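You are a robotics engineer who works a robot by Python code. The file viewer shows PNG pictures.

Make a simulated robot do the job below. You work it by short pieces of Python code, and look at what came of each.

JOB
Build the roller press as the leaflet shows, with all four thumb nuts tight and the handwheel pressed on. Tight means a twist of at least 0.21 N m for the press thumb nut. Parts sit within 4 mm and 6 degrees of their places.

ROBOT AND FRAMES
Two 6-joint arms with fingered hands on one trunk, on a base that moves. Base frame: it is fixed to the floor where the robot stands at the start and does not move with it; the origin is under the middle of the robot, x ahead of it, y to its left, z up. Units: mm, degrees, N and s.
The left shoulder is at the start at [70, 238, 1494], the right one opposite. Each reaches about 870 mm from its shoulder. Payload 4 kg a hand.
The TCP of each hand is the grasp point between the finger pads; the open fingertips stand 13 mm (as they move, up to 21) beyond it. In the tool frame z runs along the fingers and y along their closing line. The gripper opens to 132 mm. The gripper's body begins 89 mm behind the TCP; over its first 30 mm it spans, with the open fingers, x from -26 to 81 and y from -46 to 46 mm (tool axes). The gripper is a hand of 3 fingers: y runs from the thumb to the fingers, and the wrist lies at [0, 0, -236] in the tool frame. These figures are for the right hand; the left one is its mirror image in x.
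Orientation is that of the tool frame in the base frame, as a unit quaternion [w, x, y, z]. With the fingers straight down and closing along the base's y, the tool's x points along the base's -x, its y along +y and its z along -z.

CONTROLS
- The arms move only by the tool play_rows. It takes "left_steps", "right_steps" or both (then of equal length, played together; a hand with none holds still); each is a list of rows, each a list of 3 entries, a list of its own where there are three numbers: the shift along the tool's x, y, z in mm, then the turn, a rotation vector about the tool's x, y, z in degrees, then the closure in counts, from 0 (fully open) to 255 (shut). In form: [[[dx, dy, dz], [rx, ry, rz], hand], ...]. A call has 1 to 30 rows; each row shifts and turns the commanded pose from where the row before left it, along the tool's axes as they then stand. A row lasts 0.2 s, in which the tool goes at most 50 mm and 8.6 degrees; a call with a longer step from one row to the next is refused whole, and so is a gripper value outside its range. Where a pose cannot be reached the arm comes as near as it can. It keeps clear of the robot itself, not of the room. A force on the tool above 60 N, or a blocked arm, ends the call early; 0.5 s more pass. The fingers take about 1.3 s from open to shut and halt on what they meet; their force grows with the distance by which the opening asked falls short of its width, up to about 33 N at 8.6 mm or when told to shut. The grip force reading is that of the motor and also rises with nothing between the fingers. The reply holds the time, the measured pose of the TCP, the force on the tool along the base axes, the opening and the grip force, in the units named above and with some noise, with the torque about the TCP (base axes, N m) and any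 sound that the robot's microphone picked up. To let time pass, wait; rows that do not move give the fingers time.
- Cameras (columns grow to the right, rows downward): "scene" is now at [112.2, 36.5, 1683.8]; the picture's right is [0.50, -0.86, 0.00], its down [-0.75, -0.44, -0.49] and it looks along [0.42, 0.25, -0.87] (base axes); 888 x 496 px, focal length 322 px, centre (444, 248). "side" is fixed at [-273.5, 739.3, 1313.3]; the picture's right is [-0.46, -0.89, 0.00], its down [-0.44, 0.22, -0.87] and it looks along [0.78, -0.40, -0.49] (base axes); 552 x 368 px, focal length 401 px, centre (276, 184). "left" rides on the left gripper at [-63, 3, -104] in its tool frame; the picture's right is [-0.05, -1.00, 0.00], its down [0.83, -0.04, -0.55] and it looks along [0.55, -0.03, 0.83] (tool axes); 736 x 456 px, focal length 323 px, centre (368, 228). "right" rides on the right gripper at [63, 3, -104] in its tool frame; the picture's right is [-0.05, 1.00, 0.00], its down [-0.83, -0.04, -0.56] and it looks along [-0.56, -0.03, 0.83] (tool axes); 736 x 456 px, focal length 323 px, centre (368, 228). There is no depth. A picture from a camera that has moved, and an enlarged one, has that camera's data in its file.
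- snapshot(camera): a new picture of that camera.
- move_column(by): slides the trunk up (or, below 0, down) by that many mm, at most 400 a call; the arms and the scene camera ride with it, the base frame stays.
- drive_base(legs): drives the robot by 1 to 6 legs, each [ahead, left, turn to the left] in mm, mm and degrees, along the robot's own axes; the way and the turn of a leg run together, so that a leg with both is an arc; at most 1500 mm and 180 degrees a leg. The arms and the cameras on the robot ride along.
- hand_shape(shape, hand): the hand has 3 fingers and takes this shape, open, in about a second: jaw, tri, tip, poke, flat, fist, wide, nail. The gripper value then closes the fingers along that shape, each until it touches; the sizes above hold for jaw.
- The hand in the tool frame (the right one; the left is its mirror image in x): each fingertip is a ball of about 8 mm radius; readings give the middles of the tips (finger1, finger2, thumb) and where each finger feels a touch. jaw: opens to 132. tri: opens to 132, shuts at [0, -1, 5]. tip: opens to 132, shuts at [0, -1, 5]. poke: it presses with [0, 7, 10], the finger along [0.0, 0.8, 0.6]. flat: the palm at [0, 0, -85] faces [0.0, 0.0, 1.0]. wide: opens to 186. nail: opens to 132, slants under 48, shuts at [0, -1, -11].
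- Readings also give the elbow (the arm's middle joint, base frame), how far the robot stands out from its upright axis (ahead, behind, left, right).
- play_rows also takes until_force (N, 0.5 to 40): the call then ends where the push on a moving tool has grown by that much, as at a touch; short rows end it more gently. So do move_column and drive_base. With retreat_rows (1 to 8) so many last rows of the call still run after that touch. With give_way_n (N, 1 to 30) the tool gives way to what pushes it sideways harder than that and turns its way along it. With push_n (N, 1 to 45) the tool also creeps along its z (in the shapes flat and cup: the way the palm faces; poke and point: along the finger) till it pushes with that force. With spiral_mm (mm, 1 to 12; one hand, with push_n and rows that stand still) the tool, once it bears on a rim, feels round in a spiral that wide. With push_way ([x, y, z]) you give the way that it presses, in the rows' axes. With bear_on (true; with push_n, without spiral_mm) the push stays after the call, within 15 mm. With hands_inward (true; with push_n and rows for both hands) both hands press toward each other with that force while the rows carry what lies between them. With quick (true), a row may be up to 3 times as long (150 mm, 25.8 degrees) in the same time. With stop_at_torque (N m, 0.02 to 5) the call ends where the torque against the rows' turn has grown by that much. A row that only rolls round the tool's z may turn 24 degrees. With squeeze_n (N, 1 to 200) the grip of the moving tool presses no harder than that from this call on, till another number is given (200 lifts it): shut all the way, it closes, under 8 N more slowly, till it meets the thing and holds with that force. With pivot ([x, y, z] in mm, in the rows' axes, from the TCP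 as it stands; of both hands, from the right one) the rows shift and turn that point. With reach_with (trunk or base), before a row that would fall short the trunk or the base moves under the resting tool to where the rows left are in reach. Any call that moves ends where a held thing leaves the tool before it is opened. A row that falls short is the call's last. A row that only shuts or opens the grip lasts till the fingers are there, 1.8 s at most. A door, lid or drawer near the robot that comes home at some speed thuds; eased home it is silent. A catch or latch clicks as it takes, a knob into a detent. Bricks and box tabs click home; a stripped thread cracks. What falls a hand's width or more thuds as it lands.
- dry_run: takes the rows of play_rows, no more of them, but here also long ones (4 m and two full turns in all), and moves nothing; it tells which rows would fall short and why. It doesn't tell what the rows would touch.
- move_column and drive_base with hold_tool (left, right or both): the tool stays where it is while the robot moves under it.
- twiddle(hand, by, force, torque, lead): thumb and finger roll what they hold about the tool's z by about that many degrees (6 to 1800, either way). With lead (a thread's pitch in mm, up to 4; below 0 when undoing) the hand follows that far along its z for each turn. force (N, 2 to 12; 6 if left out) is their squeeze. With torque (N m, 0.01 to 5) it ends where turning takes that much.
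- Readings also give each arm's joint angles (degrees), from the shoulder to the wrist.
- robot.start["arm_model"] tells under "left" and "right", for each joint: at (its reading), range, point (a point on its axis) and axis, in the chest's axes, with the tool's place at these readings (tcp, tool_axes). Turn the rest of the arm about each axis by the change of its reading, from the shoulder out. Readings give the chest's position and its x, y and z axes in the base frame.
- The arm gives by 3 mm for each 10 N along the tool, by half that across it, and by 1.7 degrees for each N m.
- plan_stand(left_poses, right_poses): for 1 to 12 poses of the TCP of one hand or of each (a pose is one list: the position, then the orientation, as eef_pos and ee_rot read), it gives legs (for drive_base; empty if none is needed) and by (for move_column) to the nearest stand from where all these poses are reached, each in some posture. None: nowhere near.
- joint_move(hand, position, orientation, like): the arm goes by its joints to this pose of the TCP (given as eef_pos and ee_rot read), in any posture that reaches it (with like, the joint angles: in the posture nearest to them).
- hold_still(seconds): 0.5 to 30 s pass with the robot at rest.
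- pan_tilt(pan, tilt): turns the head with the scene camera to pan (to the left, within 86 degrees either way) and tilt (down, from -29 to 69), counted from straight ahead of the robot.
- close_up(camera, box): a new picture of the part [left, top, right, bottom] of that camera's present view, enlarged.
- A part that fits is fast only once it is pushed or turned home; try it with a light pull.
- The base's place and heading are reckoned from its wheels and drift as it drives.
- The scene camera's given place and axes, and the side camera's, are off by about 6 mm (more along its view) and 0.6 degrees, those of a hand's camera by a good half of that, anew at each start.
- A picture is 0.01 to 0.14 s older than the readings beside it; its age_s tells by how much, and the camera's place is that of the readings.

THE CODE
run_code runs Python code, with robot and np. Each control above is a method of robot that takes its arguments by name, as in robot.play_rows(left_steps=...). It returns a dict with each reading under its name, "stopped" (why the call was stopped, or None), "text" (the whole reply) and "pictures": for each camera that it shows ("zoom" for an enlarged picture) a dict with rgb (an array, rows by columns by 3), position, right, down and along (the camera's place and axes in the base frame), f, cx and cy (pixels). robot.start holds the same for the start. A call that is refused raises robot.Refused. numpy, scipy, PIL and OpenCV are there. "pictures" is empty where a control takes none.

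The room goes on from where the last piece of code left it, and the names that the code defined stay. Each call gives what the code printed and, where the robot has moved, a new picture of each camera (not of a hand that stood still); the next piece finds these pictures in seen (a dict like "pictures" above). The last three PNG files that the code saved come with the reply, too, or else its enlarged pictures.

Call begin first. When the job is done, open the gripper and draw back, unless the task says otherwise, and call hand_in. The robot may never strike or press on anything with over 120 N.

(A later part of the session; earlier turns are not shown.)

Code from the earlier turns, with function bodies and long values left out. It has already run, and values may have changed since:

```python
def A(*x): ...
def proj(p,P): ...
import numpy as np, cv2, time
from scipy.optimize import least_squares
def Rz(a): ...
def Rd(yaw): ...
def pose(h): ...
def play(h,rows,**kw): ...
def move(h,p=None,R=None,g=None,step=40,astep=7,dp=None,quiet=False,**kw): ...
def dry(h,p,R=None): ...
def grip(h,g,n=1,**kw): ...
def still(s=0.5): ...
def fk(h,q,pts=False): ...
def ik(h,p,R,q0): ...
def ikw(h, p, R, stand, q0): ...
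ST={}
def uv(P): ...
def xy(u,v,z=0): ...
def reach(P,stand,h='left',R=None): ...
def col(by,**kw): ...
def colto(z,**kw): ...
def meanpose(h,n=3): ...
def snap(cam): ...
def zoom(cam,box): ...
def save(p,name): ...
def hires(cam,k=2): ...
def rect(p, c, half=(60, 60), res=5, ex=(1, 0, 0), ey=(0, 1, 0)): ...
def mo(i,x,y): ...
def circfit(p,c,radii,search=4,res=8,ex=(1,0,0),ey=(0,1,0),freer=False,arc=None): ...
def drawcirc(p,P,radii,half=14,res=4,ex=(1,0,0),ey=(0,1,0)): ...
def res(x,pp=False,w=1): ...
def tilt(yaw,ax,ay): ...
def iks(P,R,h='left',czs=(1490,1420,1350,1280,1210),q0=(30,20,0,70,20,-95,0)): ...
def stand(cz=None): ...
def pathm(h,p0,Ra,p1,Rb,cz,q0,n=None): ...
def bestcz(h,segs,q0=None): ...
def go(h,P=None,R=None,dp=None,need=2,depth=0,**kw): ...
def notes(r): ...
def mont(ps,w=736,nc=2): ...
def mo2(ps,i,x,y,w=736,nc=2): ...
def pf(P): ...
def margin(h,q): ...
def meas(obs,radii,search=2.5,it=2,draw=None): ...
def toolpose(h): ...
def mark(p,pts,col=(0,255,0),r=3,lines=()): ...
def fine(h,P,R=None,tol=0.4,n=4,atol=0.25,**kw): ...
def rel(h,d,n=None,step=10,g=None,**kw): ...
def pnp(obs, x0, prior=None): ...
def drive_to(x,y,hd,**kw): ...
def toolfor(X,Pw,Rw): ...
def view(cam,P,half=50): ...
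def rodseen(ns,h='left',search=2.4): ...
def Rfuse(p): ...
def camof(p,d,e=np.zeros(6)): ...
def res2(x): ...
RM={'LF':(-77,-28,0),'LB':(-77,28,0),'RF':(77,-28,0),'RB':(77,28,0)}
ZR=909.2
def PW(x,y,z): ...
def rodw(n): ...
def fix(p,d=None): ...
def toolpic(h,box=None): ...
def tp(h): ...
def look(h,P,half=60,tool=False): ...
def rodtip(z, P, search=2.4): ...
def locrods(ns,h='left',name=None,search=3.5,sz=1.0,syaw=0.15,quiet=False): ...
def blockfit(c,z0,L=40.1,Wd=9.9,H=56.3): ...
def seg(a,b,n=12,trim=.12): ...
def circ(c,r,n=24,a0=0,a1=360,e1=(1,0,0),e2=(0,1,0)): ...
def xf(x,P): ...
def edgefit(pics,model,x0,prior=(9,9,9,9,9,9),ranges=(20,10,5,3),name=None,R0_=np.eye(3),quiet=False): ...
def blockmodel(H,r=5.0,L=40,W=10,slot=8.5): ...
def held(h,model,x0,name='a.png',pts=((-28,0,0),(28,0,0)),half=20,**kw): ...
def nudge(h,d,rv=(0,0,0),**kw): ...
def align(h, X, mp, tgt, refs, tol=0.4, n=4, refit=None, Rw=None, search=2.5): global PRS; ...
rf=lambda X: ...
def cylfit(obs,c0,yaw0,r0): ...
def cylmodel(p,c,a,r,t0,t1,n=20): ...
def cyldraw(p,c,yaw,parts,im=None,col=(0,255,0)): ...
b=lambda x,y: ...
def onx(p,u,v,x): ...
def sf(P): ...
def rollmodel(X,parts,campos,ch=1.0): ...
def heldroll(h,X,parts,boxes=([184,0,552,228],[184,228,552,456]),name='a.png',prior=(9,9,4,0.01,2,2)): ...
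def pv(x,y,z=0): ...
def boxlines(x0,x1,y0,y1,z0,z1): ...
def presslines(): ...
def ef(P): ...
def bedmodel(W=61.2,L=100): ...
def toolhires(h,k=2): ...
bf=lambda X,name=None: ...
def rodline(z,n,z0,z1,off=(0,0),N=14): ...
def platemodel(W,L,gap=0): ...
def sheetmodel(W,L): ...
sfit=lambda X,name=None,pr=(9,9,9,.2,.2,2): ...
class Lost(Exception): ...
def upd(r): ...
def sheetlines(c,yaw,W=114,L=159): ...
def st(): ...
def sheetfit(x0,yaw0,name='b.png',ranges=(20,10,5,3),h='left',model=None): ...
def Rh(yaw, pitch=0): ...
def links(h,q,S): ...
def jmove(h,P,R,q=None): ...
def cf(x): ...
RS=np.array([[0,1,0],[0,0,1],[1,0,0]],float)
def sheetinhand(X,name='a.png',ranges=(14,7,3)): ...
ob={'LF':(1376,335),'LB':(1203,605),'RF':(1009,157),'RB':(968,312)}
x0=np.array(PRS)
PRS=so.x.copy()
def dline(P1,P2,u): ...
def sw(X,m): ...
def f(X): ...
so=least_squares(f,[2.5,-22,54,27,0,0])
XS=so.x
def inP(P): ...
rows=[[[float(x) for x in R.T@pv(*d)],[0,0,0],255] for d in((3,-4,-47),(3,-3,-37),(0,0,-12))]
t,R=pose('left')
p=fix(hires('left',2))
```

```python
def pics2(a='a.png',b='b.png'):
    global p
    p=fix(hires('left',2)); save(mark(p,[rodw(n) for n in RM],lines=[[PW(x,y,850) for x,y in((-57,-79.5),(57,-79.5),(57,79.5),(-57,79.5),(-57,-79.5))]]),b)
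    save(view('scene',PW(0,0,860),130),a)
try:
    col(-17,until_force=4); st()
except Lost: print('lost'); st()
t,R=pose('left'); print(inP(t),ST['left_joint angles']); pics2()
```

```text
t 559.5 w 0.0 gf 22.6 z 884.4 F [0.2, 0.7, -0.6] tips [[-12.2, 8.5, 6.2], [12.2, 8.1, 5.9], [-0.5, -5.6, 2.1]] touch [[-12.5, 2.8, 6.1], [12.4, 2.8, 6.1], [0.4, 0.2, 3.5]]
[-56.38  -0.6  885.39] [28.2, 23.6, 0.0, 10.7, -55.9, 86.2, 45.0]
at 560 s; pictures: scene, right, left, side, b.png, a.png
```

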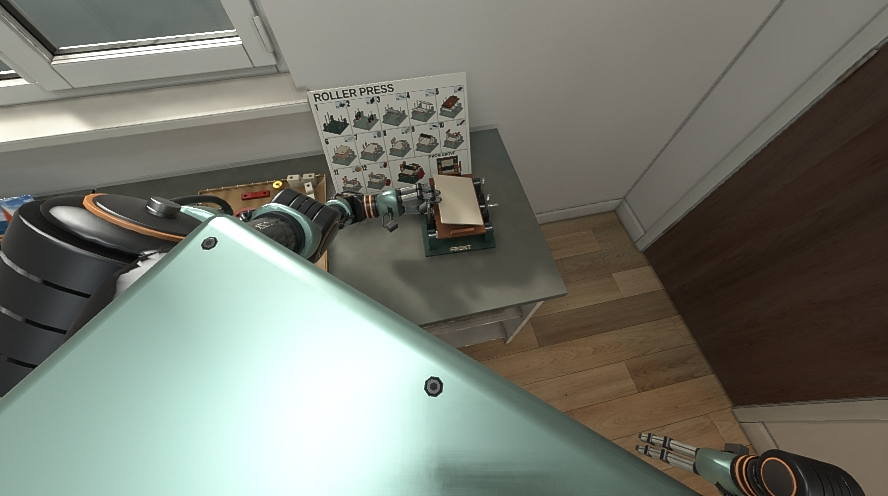

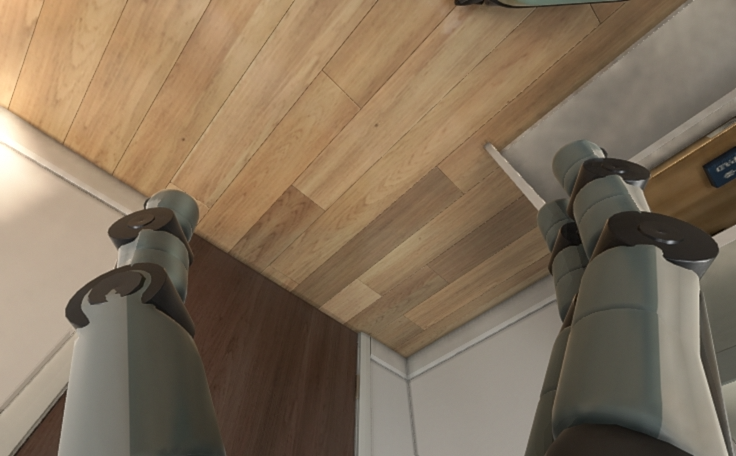

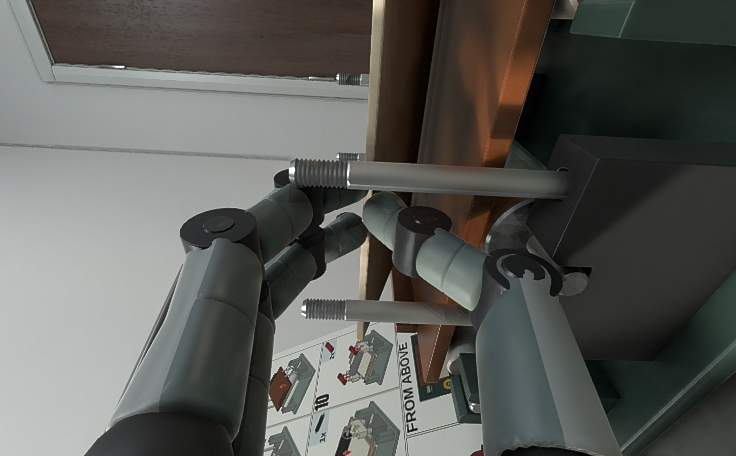

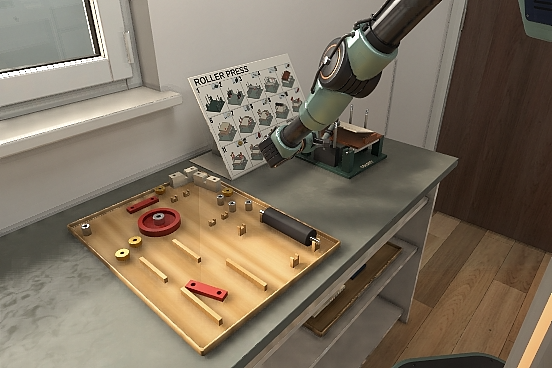

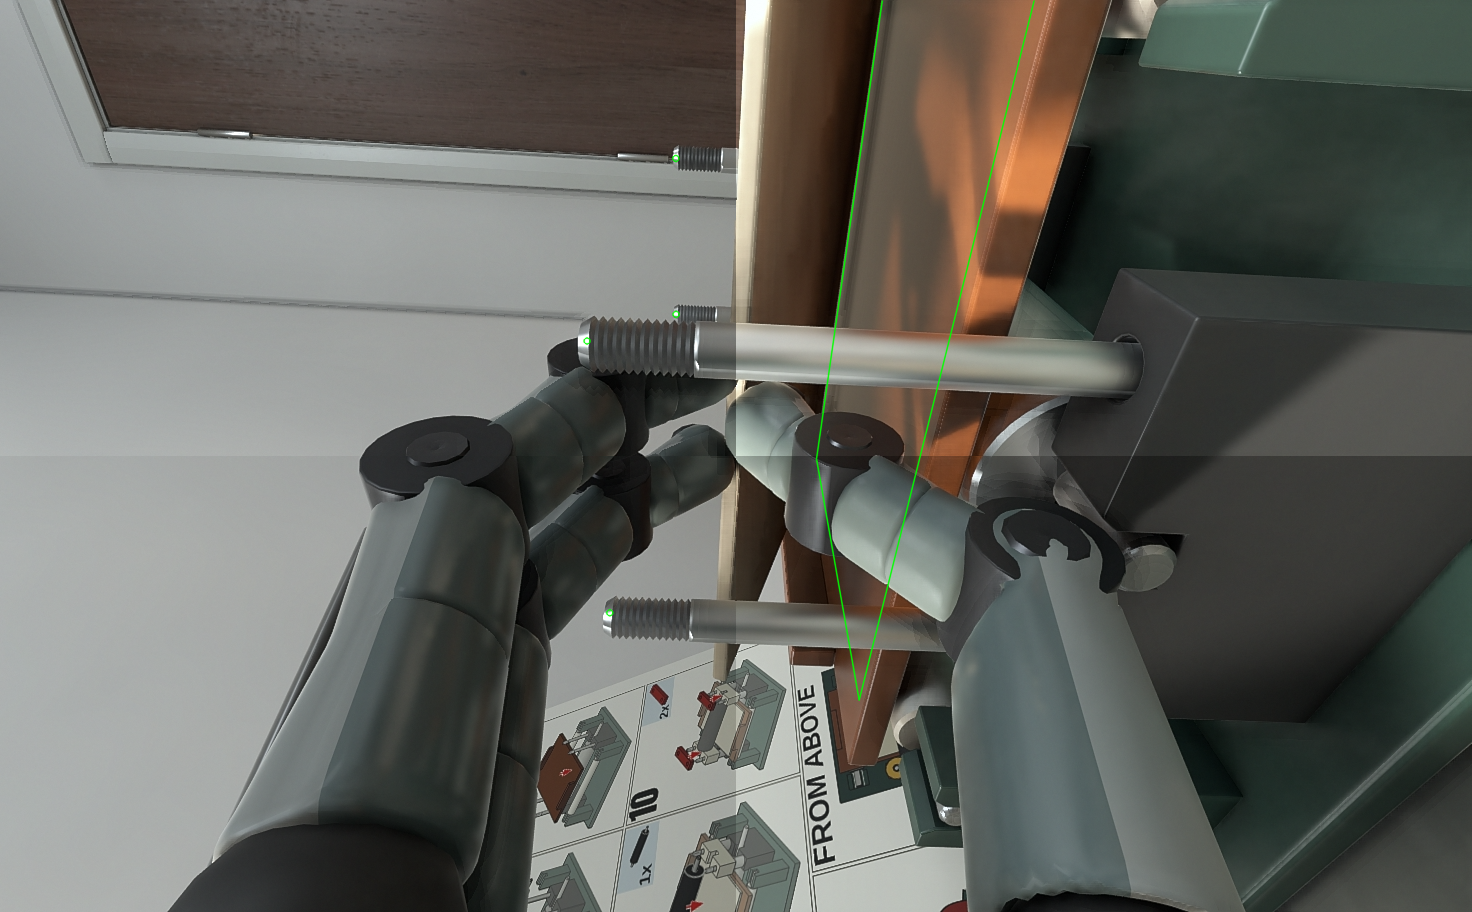

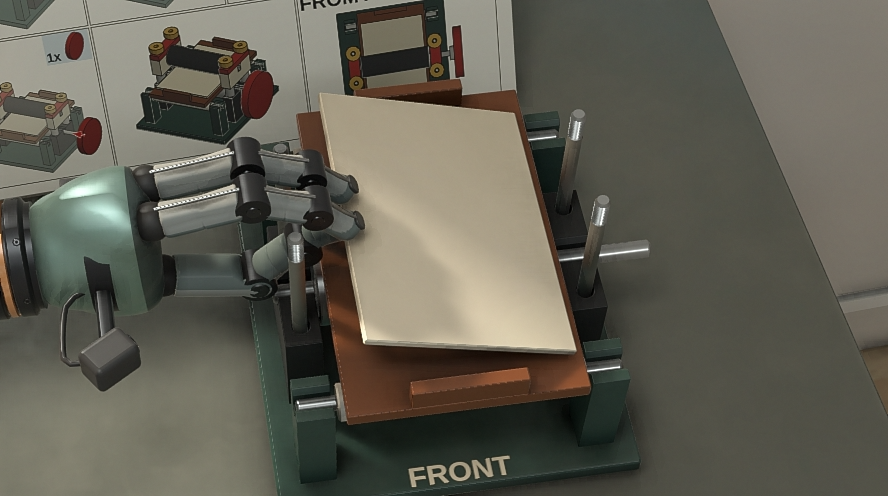

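```python
t,R=pose('left'); pin=t+R@A(0,1,5); print(inP(pin))
def pinpose(x,z,b):
    Rn=Rh(PRS[3]-90,b); return PW(x,0,z)-Rn@A(0,1,5),Rn
P1,R1=pinpose(-52.5,882,15); P2,R2=pinpose(-55.5,869,30)
print(dry('left',P1,R1)); print(dry('left',P2,R2))
try:
    move('left',P1,R1,step=3,astep=3,squeeze_n=6); st(); print(inP(pose('left')[0]+pose('left')[1]@A(0,1,5)))
    move('left',P2,R2,step=3,astep=3); st(); print(inP(pose('left')[0]+pose('left')[1]@A(0,1,5)))
except Lost: print('lost'); st()
pics2()
```

```text
[-51.39  -0.6  886.41]
every row is in reach
left fingertips at the last pose, as now bent (base frame): [[611.0, 83.0, 888.0], [633.0, 91.0, 888.0], [620.0, 94.0, 875.0]]
every row is in reach
left fingertips at the last pose, as now bent (base frame): [[610.0, 85.0, 874.0], [633.0, 92.0, 874.0], [618.0, 98.0, 864.0]]
left t 561.2 p [620.7  95.  880.7] yaw -162.0 z [ 0.3  -0.92 -0.26] F [-0.5, 0.1, 0.1] T [0.0, -0.03, -0.03] w 0.1 gf 4.8 stop None
  t 561.2 w 0.1 gf 4.8 z 880.7 F [-0.5, 0.1, 0.1] tips [[-12.0, 3.8, 3.8], [11.9, 6.0, 4.4], [0.0, -9.1, 4.0]] touch [[-11.0, 0.9, 10.1], [12.6, -0.5, 7.2], [0.6, -3.4, 8.9]]
[-51.81   0.72 881.36]
left t 562.8 p [618.7  97.  869.8] yaw -162.0 z [ 0.26 -0.83 -0.5 ] F [0.3, 0.4, 0.5] T [-0.01, -0.02, -0.02] w 0.0 gf 6.0 stop None
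  t 562.8 w 0.0 gf 6.0 z 869.8 F [0.3, 0.4, 0.5] tips [[-12.0, 3.8, 3.8], [11.8, 3.1, 4.2], [-0.3, -6.0, 2.8]] touch None
[-54.59  -0.58 869.16]
at 563 s; pictures: scene, left, side, b.png, a.png
```

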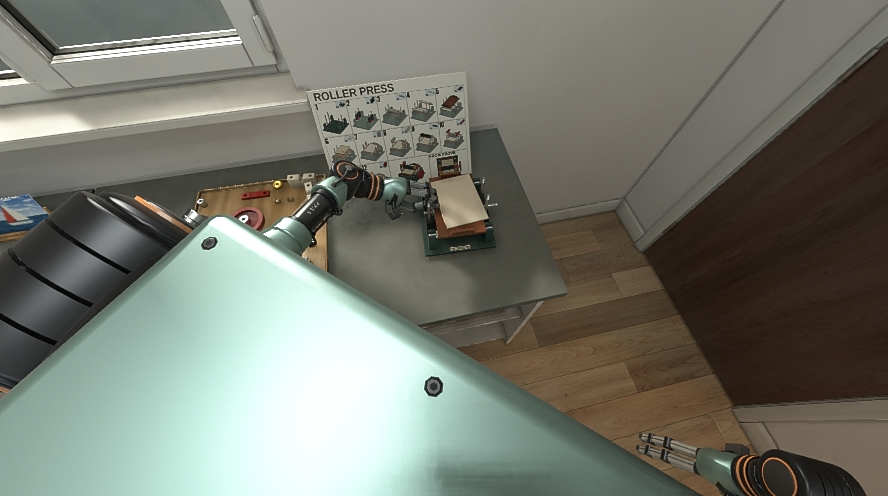

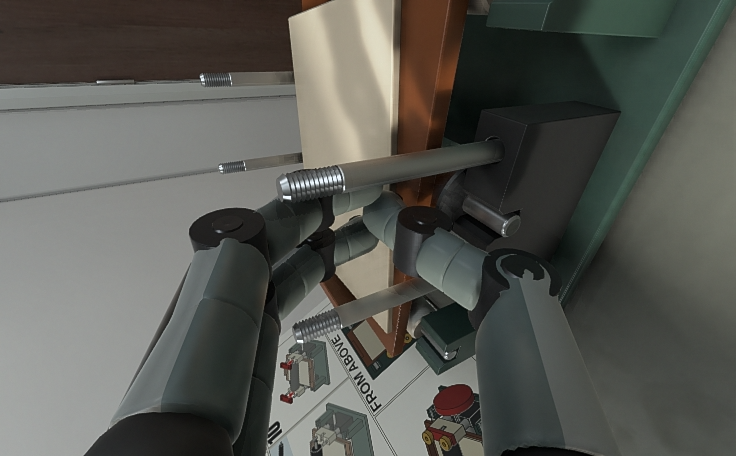

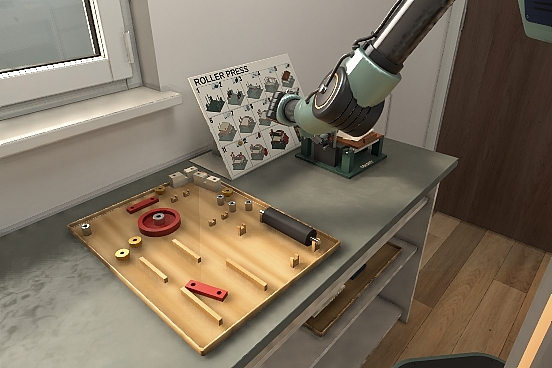

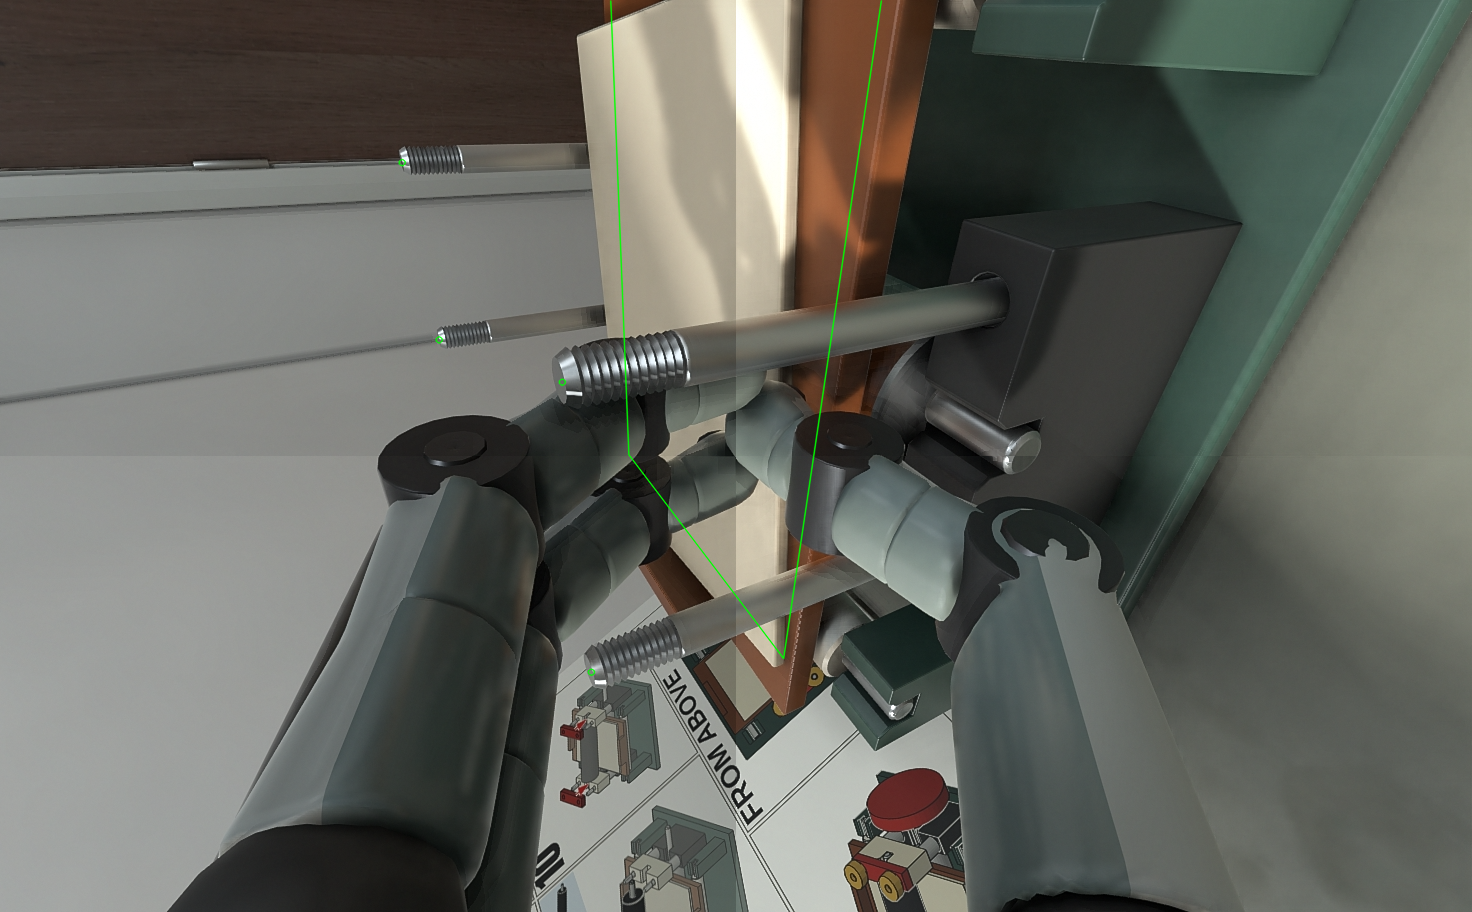

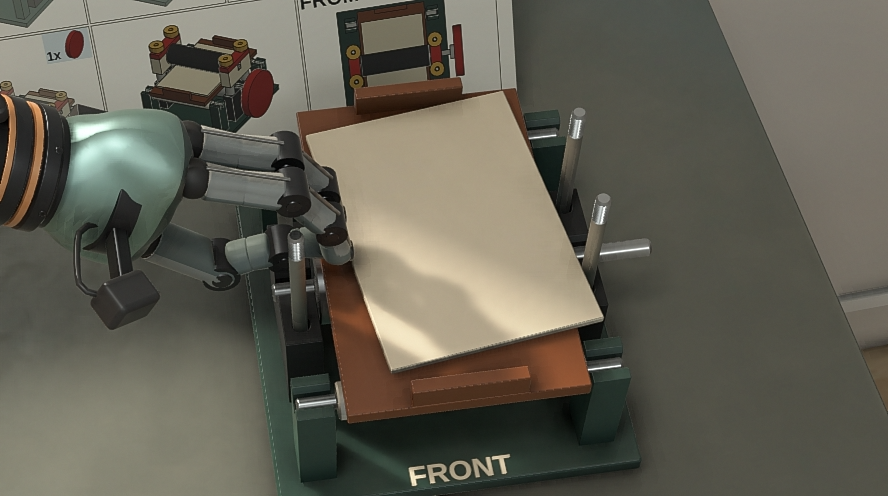

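```python
move('left',dp=pv(-35,0,35),step=8,squeeze_n=200)
move('left',dp=pv(-60,0,130),step=30)
grip('left',0)
colto(1430)
Pv=PW(-100,-60,1010); 
q,e=ikw('left',Pv,Rd(198),stand(),[12,30,0,81,29,-94,-50]); print(q,e,margin('left',q))
S=stand(); q0=np.array(ST['left_joint angles']); print(q0)
for s_ in np.linspace(0,1,9):
    pp,RR=fk('left',q0+(q-q0)*s_); C=Rz(S[2]); print(uv(C@pp+A(S[0],S[1],S[3])).round(0),(C@RR)[:,2].round(2))
```

```text
left t 564.6 p [607.9 131.7 903.3] yaw -162.0 z [ 0.26 -0.83 -0.5 ] F [0.4, 0.1, -0.1] T [0.04, 0.03, 0.06] w 0.0 gf 31.0 stop None
left t 566.1 p [ 587.7  191.  1033.2] yaw -162.0 z [ 0.26 -0.83 -0.5 ] F [0.1, 0.2, 0.7] T [0.02, 0.01, -0.02] w 0.0 gf 32.7 stop None
left t 567.8 p [ 586.4  190.8 1033.2] yaw -161.9 z [ 0.27 -0.83 -0.5 ] F [-0.1, -0.4, -0.5] T [0.01, -0.01, -0.02] w 131.5 gf 0.0 stop None
[  14.73   13.84    0.    100.45   14.85 -114.95  -47.89] 2.5948681407823417e-13 0.05236867743967366
[-24.8  75.7   0.   95.6 -35.8  40.5  88.6]
[ 613.  -35. 1098.] [ 0.27 -0.83 -0.5 ]
[ 691.  -57. 1130.] [ 0.62 -0.72 -0.31]
[ 757.  -45. 1148.] [ 0.86 -0.48 -0.19]
[ 799.  -17. 1140.] [ 0.96 -0.18 -0.2 ]
[ 808.    8. 1106.] [ 0.94  0.08 -0.34]
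[ 782.   12. 1059.] [ 0.8   0.22 -0.55]
[ 725.   -9. 1017.] [ 0.58  0.22 -0.78]
[645. -48. 997.] [ 0.31  0.12 -0.94]
[ 555.  -90. 1009.] [ 0.  0. -1.]
at 569 s; pictures: scene, right, left, side
```

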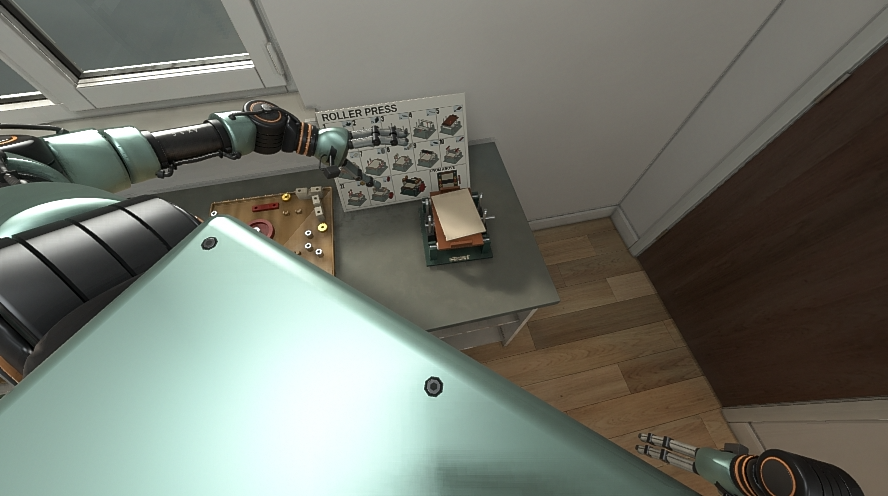

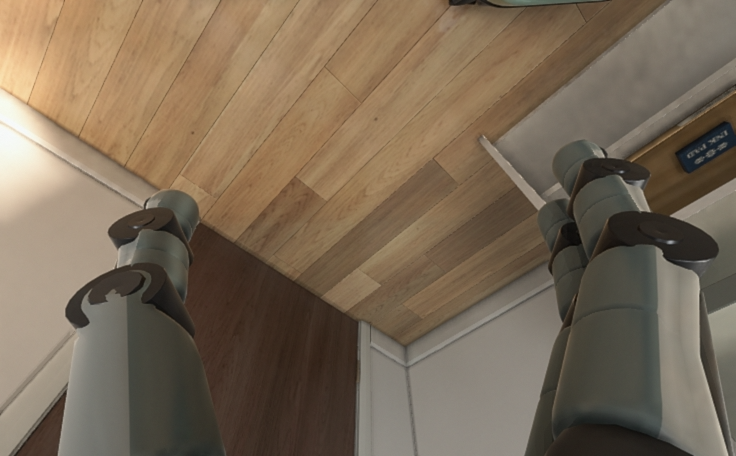

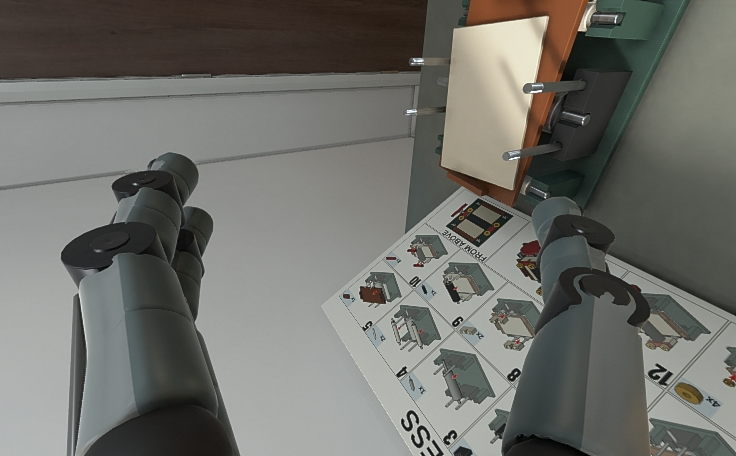

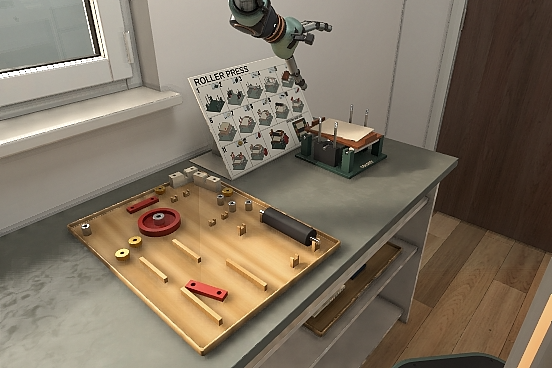

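```python
P=xy(-180,0,0); drive_to(P[0],P[1],-22)
colto(1490)
Pv=xy(400,-60,1010)
q,e=ikw('left',Pv,Rd(198),stand(),[12,30,0,81,29,-94,-50]); print(q,e,margin('left',q))
if e<1 and margin('left',q)>0:
    jmove('left',Pv,Rd(198),q)
    drive_to(35,42,-25)
    go('left',PW(0,-20,980),Rd(PRS[3]+180))
    p=fix(hires('left',2)); save(mark(p,[rodw(n) for n in RM],lines=[[PW(x,y,854) for x,y in((-57,-79.5),(57,-79.5),(57,79.5),(-57,79.5),(-57,-79.5))]]),'b.png')
```

```text
base [-170.2, -71.1, -21.2] None
[  11.1    20.39    0.     92.18   20.62 -103.24  -49.82] 3.127881132792901e-13 11.758413216634963
left t 578.3 p [ 394.3   87.8 1010.9] yaw -161.8 z [-0. -0. -1.] F [-0.4, 0.5, 0.2] T [0.0, 0.0, 0.0] w 131.5 gf 0.0 stop None
[10.7, 20.6, 0.0, 93.1, 21.0, -103.5, -49.3]
base [36.0, 46.7, -25.3] None
left t 583.1 p [617.9  37.6 979. ] yaw -162.3 z [-0.  0. -1.] F [0.2, -0.6, -0.1] T [-0.03, -0.02, -0.04] w 131.5 gf 0.1 stop None
at 583 s; pictures: scene, right, left, side, b.png
```

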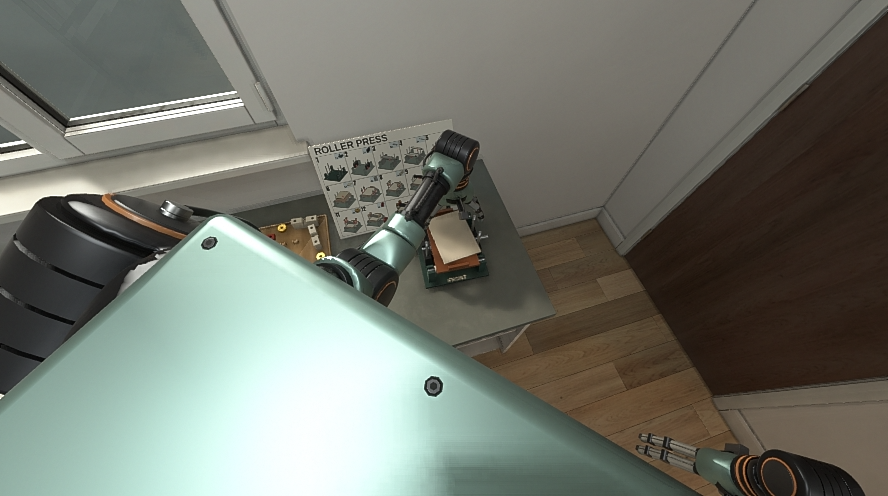

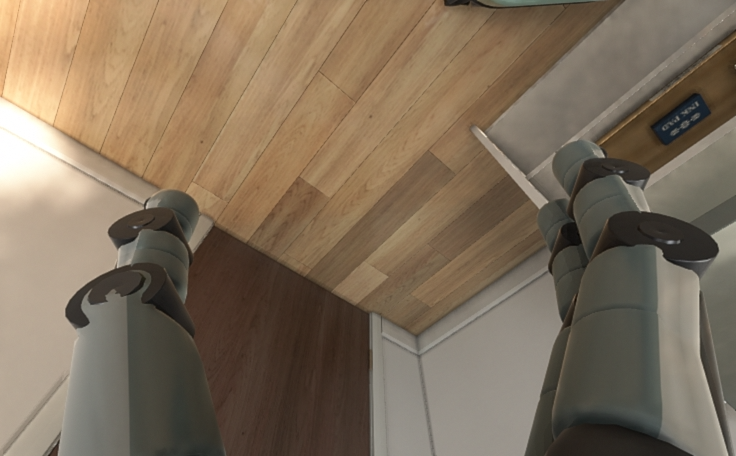

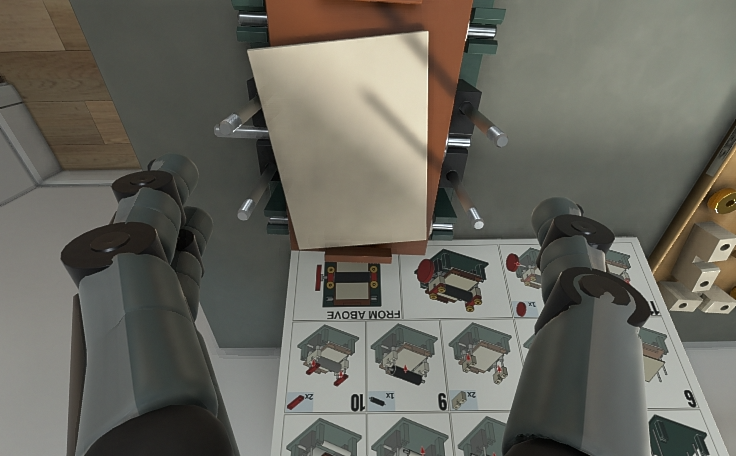

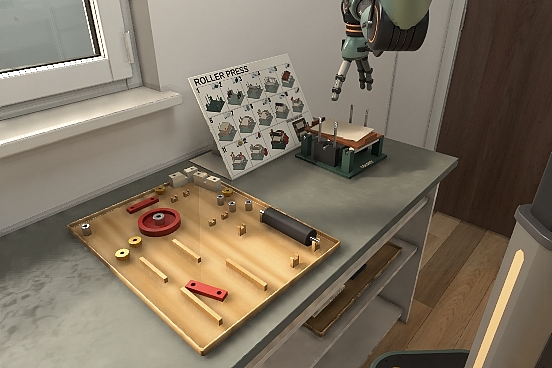

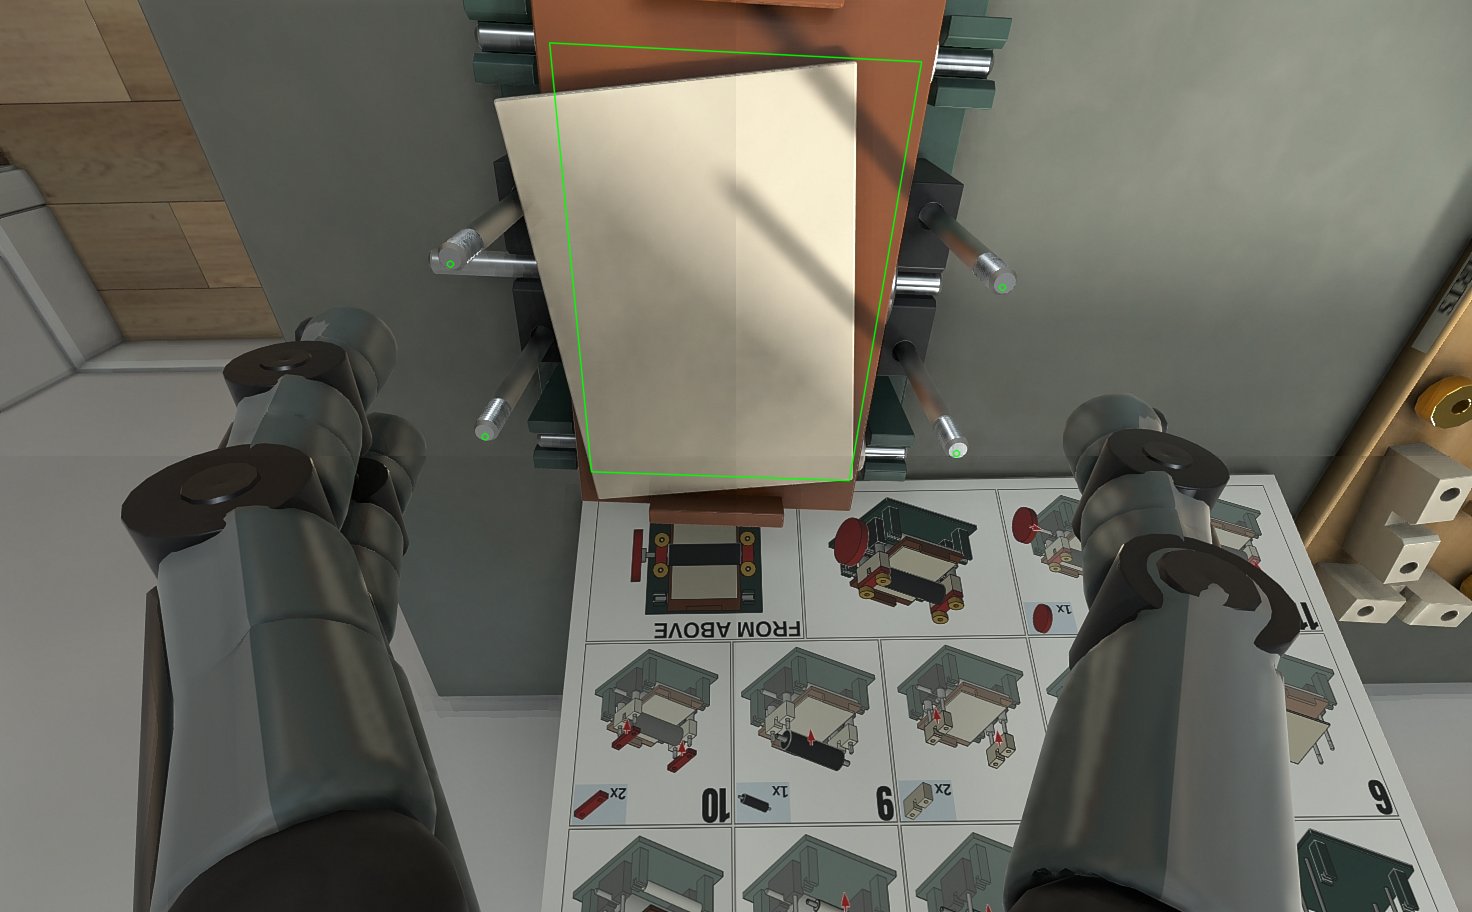

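```python
go('left',PW(0,-55,985),Rd(PRS[3]+180))
PRS=locrods(['LF','LB','RF','RB'],search=3.5,syaw=0.5,name='a.png')
SHM=[seg((s*57,-79.5,0),(s*57,79.5,0),20,.06) for s in(-1,1)]+[seg((-57,79.5,0),(57,79.5,0),14),seg((-57,-79.5,0),(57,-79.5,0),14)]
BDM=[seg((s*62,-100,0),(s*62,-70,0),8) for s in(-1,1)]+[seg((s*62,75,0),(s*62,100,0),6) for s in(-1,1)]+[seg((s*34,100,0),(s*62,100,0),6) for s in(-1,1)]+[seg((-30,100,14),(30,100,14),10)]+[seg((s*34,-100,0),(s*62,-100,0),6) for s in(-1,1)]
def fitP(p,model,x,z,ranges=(10,5,3),prior=(9,9,.3,.05,.05,5),name=None):
    X=edgefit([p],model,np.r_[PW(x[0],x[1],z),0,0,0],prior=prior,R0_=Rz(PRS[3]-90+x[2]),ranges=ranges,name=name,quiet=True)
    q=inP(X[:3]); return A(q[0],q[1],x[2]+X[5]),q[2]
def outl(x,W,L,z): return [[PW(*(x[:2]+(Rz(x[2])@A(a*W,b*L,0))[:2]),z) for a,b in((-1,-1),(1,-1),(1,1),(-1,1),(-1,-1))]]
def measbed(xs,xb,ranges=(12,6,3)):
    p=fix(hires('left',2))
    xs,zs=fitP(p,SHM,xs,853.5,ranges); xb,zb=fitP(p,BDM,xb,850,(6,3))
    print('sheet',xs,zs,'bed',xb,zb)
    save(mark(p,[rodw(n) for n in RM],lines=outl(xs,57,79.5,zs)+outl(xb,62,100,zb)),'b.png')
    return xs,xb
XSH,XBD=measbed(A(10,9,8),A(.8,.9,0),(24,12,6,3))
```

```text
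left t 583.8 p [584.8  25.7 985. ] yaw -161.6 z [ 0.01 -0.01 -1.  ] F [0.9, -0.6, 0.9] T [0.01, 0.0, 0.02] w 131.5 gf 0.2 stop None
press [636.39  39.9  909.41  17.84] shift [-1.19 -0.76  1.21 -0.14] res [-0.   0.  -0.  -0.  -0.1  0.2  0.2 -0.3  1.2 -0.3]
sheet [9.11 8.95 7.81] 854.5890680921784 bed [ 0.84  0.76 -0.21] 850.1417085431527
at 584 s; pictures: scene, left, side, a.png, b.png
```

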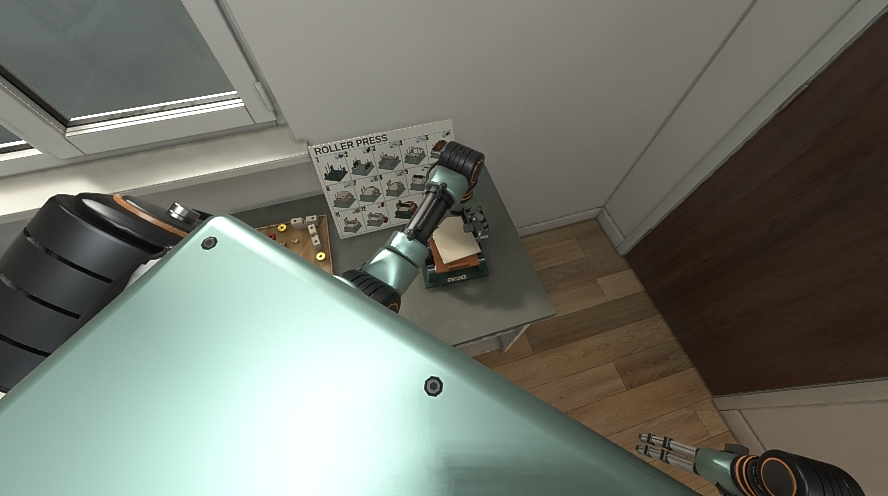

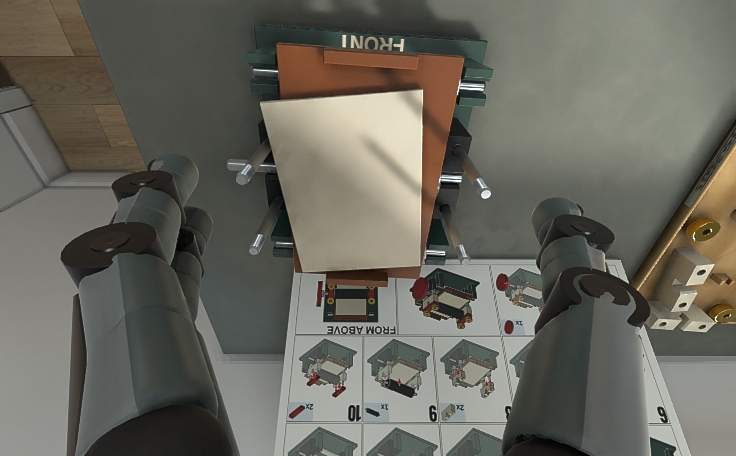

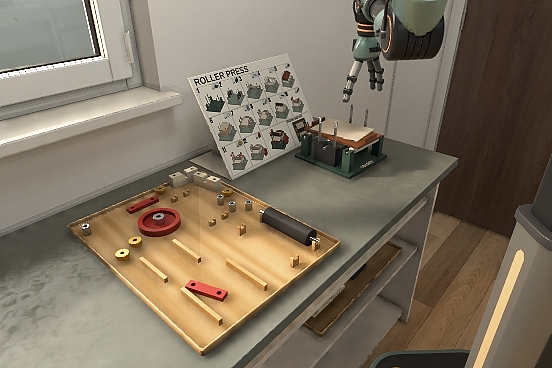

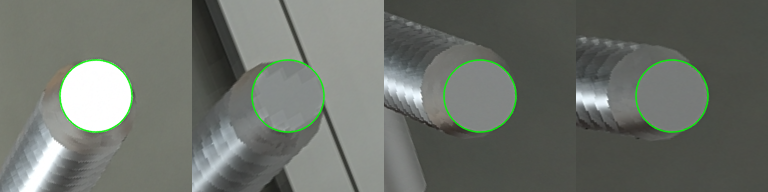

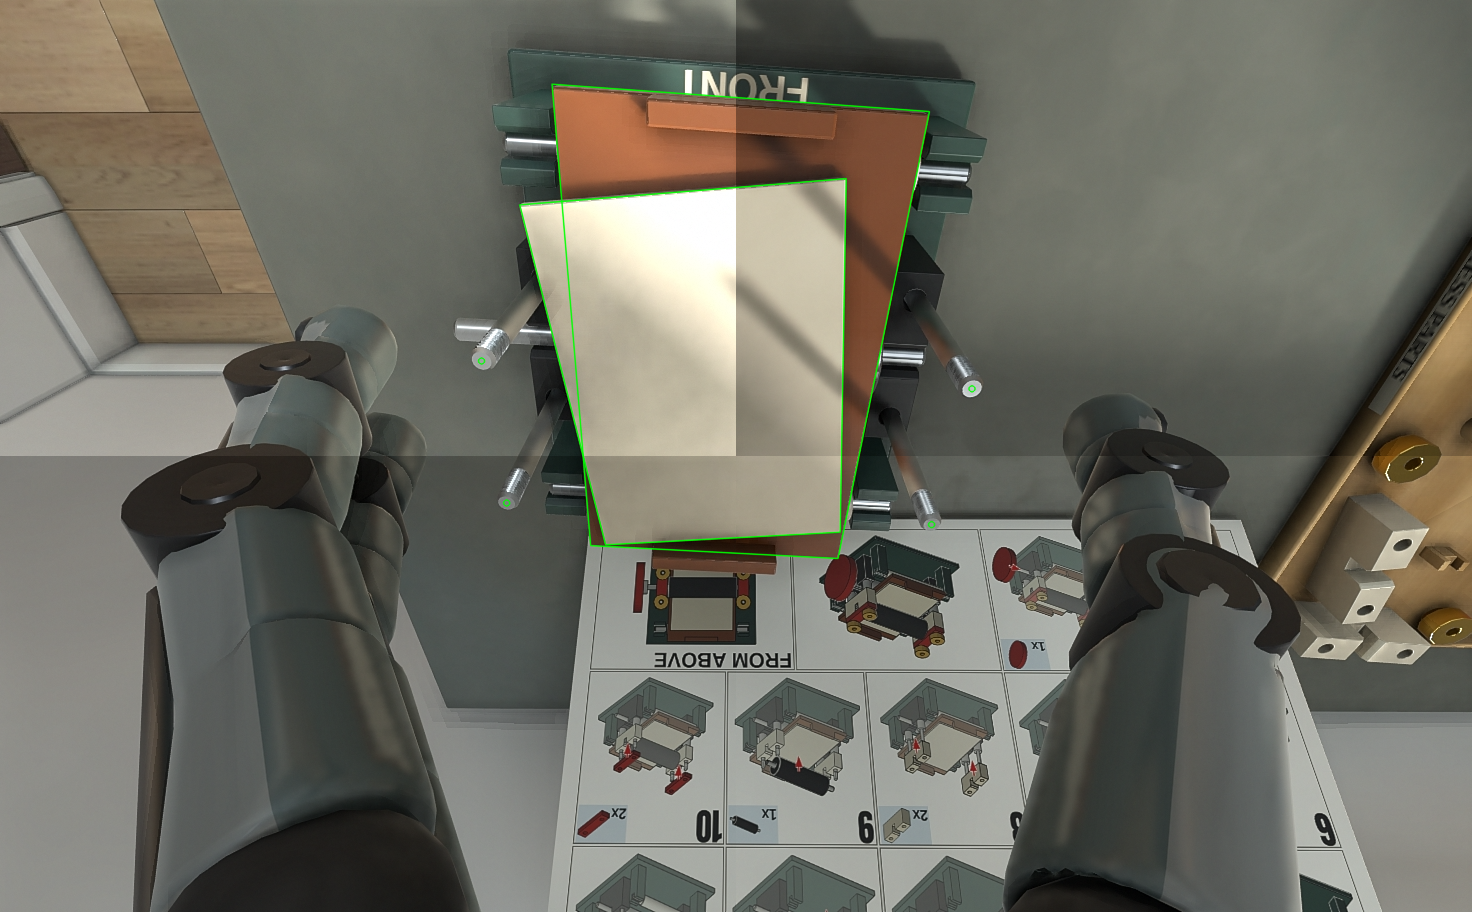

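```python
grip('left',100); st()
tips=np.array(ST['left_fingertips']); print(tips)
Rp=Rd(PRS[3]+180+7.3)
f1=A(-12,47,5.5); th=A(0,-48,4.7)
def tipP(x): 
    t,R=pose('left'); return inP(t+R@x)
T=PW(47,110,0)-Rp@f1; T[2]=PW(0,0,890)[2]
go('left',T+A(0,0,80),Rp); go('left',T,Rp); fine('left',T,Rp)
print(tipP(f1),tipP(th))
p=fix(hires('left',2)); save(mark(p,[rodw(n) for n in RM],lines=outl(XSH,57,79.5,854.4)+outl(XBD,62,100,850.1)),'b.png')
```

```text
left t 585.3 p [584.9  26.9 984.4] yaw -161.8 z [ 0. -0. -1.] F [0.3, 0.4, 0.3] T [-0.03, -0.02, 0.01] w 79.1 gf 0.0 stop None
  t 585.3 w 79.1 gf 0.0 z 984.4 F [0.3, 0.4, 0.3] tips [[-12.2, 46.1, 4.7], [11.7, 46.3, 5.2], [0.2, -49.2, 3.8]] touch None
[[-12.2  46.1   4.7]
 [ 11.7  46.3   5.2]
 [  0.2 -49.2   3.8]]
left t 587.6 p [744.3  73.7 968.5] yaw -154.9 z [-0.  0. -1.] F [1.0, -1.3, 0.5] T [0.02, -0.02, 0.01] w 79.6 gf 0.0 stop None
  trunk -> 1400 margin 13.6
left t 590.4 p [748.3  79.4 887.9] yaw -154.9 z [-0.01 -0.01 -1.  ] F [0.1, -0.8, 0.3] T [-0.01, 0.0, 0.0] w 79.6 gf 0.1 stop None
left fine 4 at [745.5  77.  890.9] err [-0.9   0.5   0.69] aerr 0.44 F [0.6, 0.3, 1.2]
[ 46.29 109.39 885.39] [-49.47 108.97 885.86]
at 593 s; pictures: scene, right, left, side, b.png
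```

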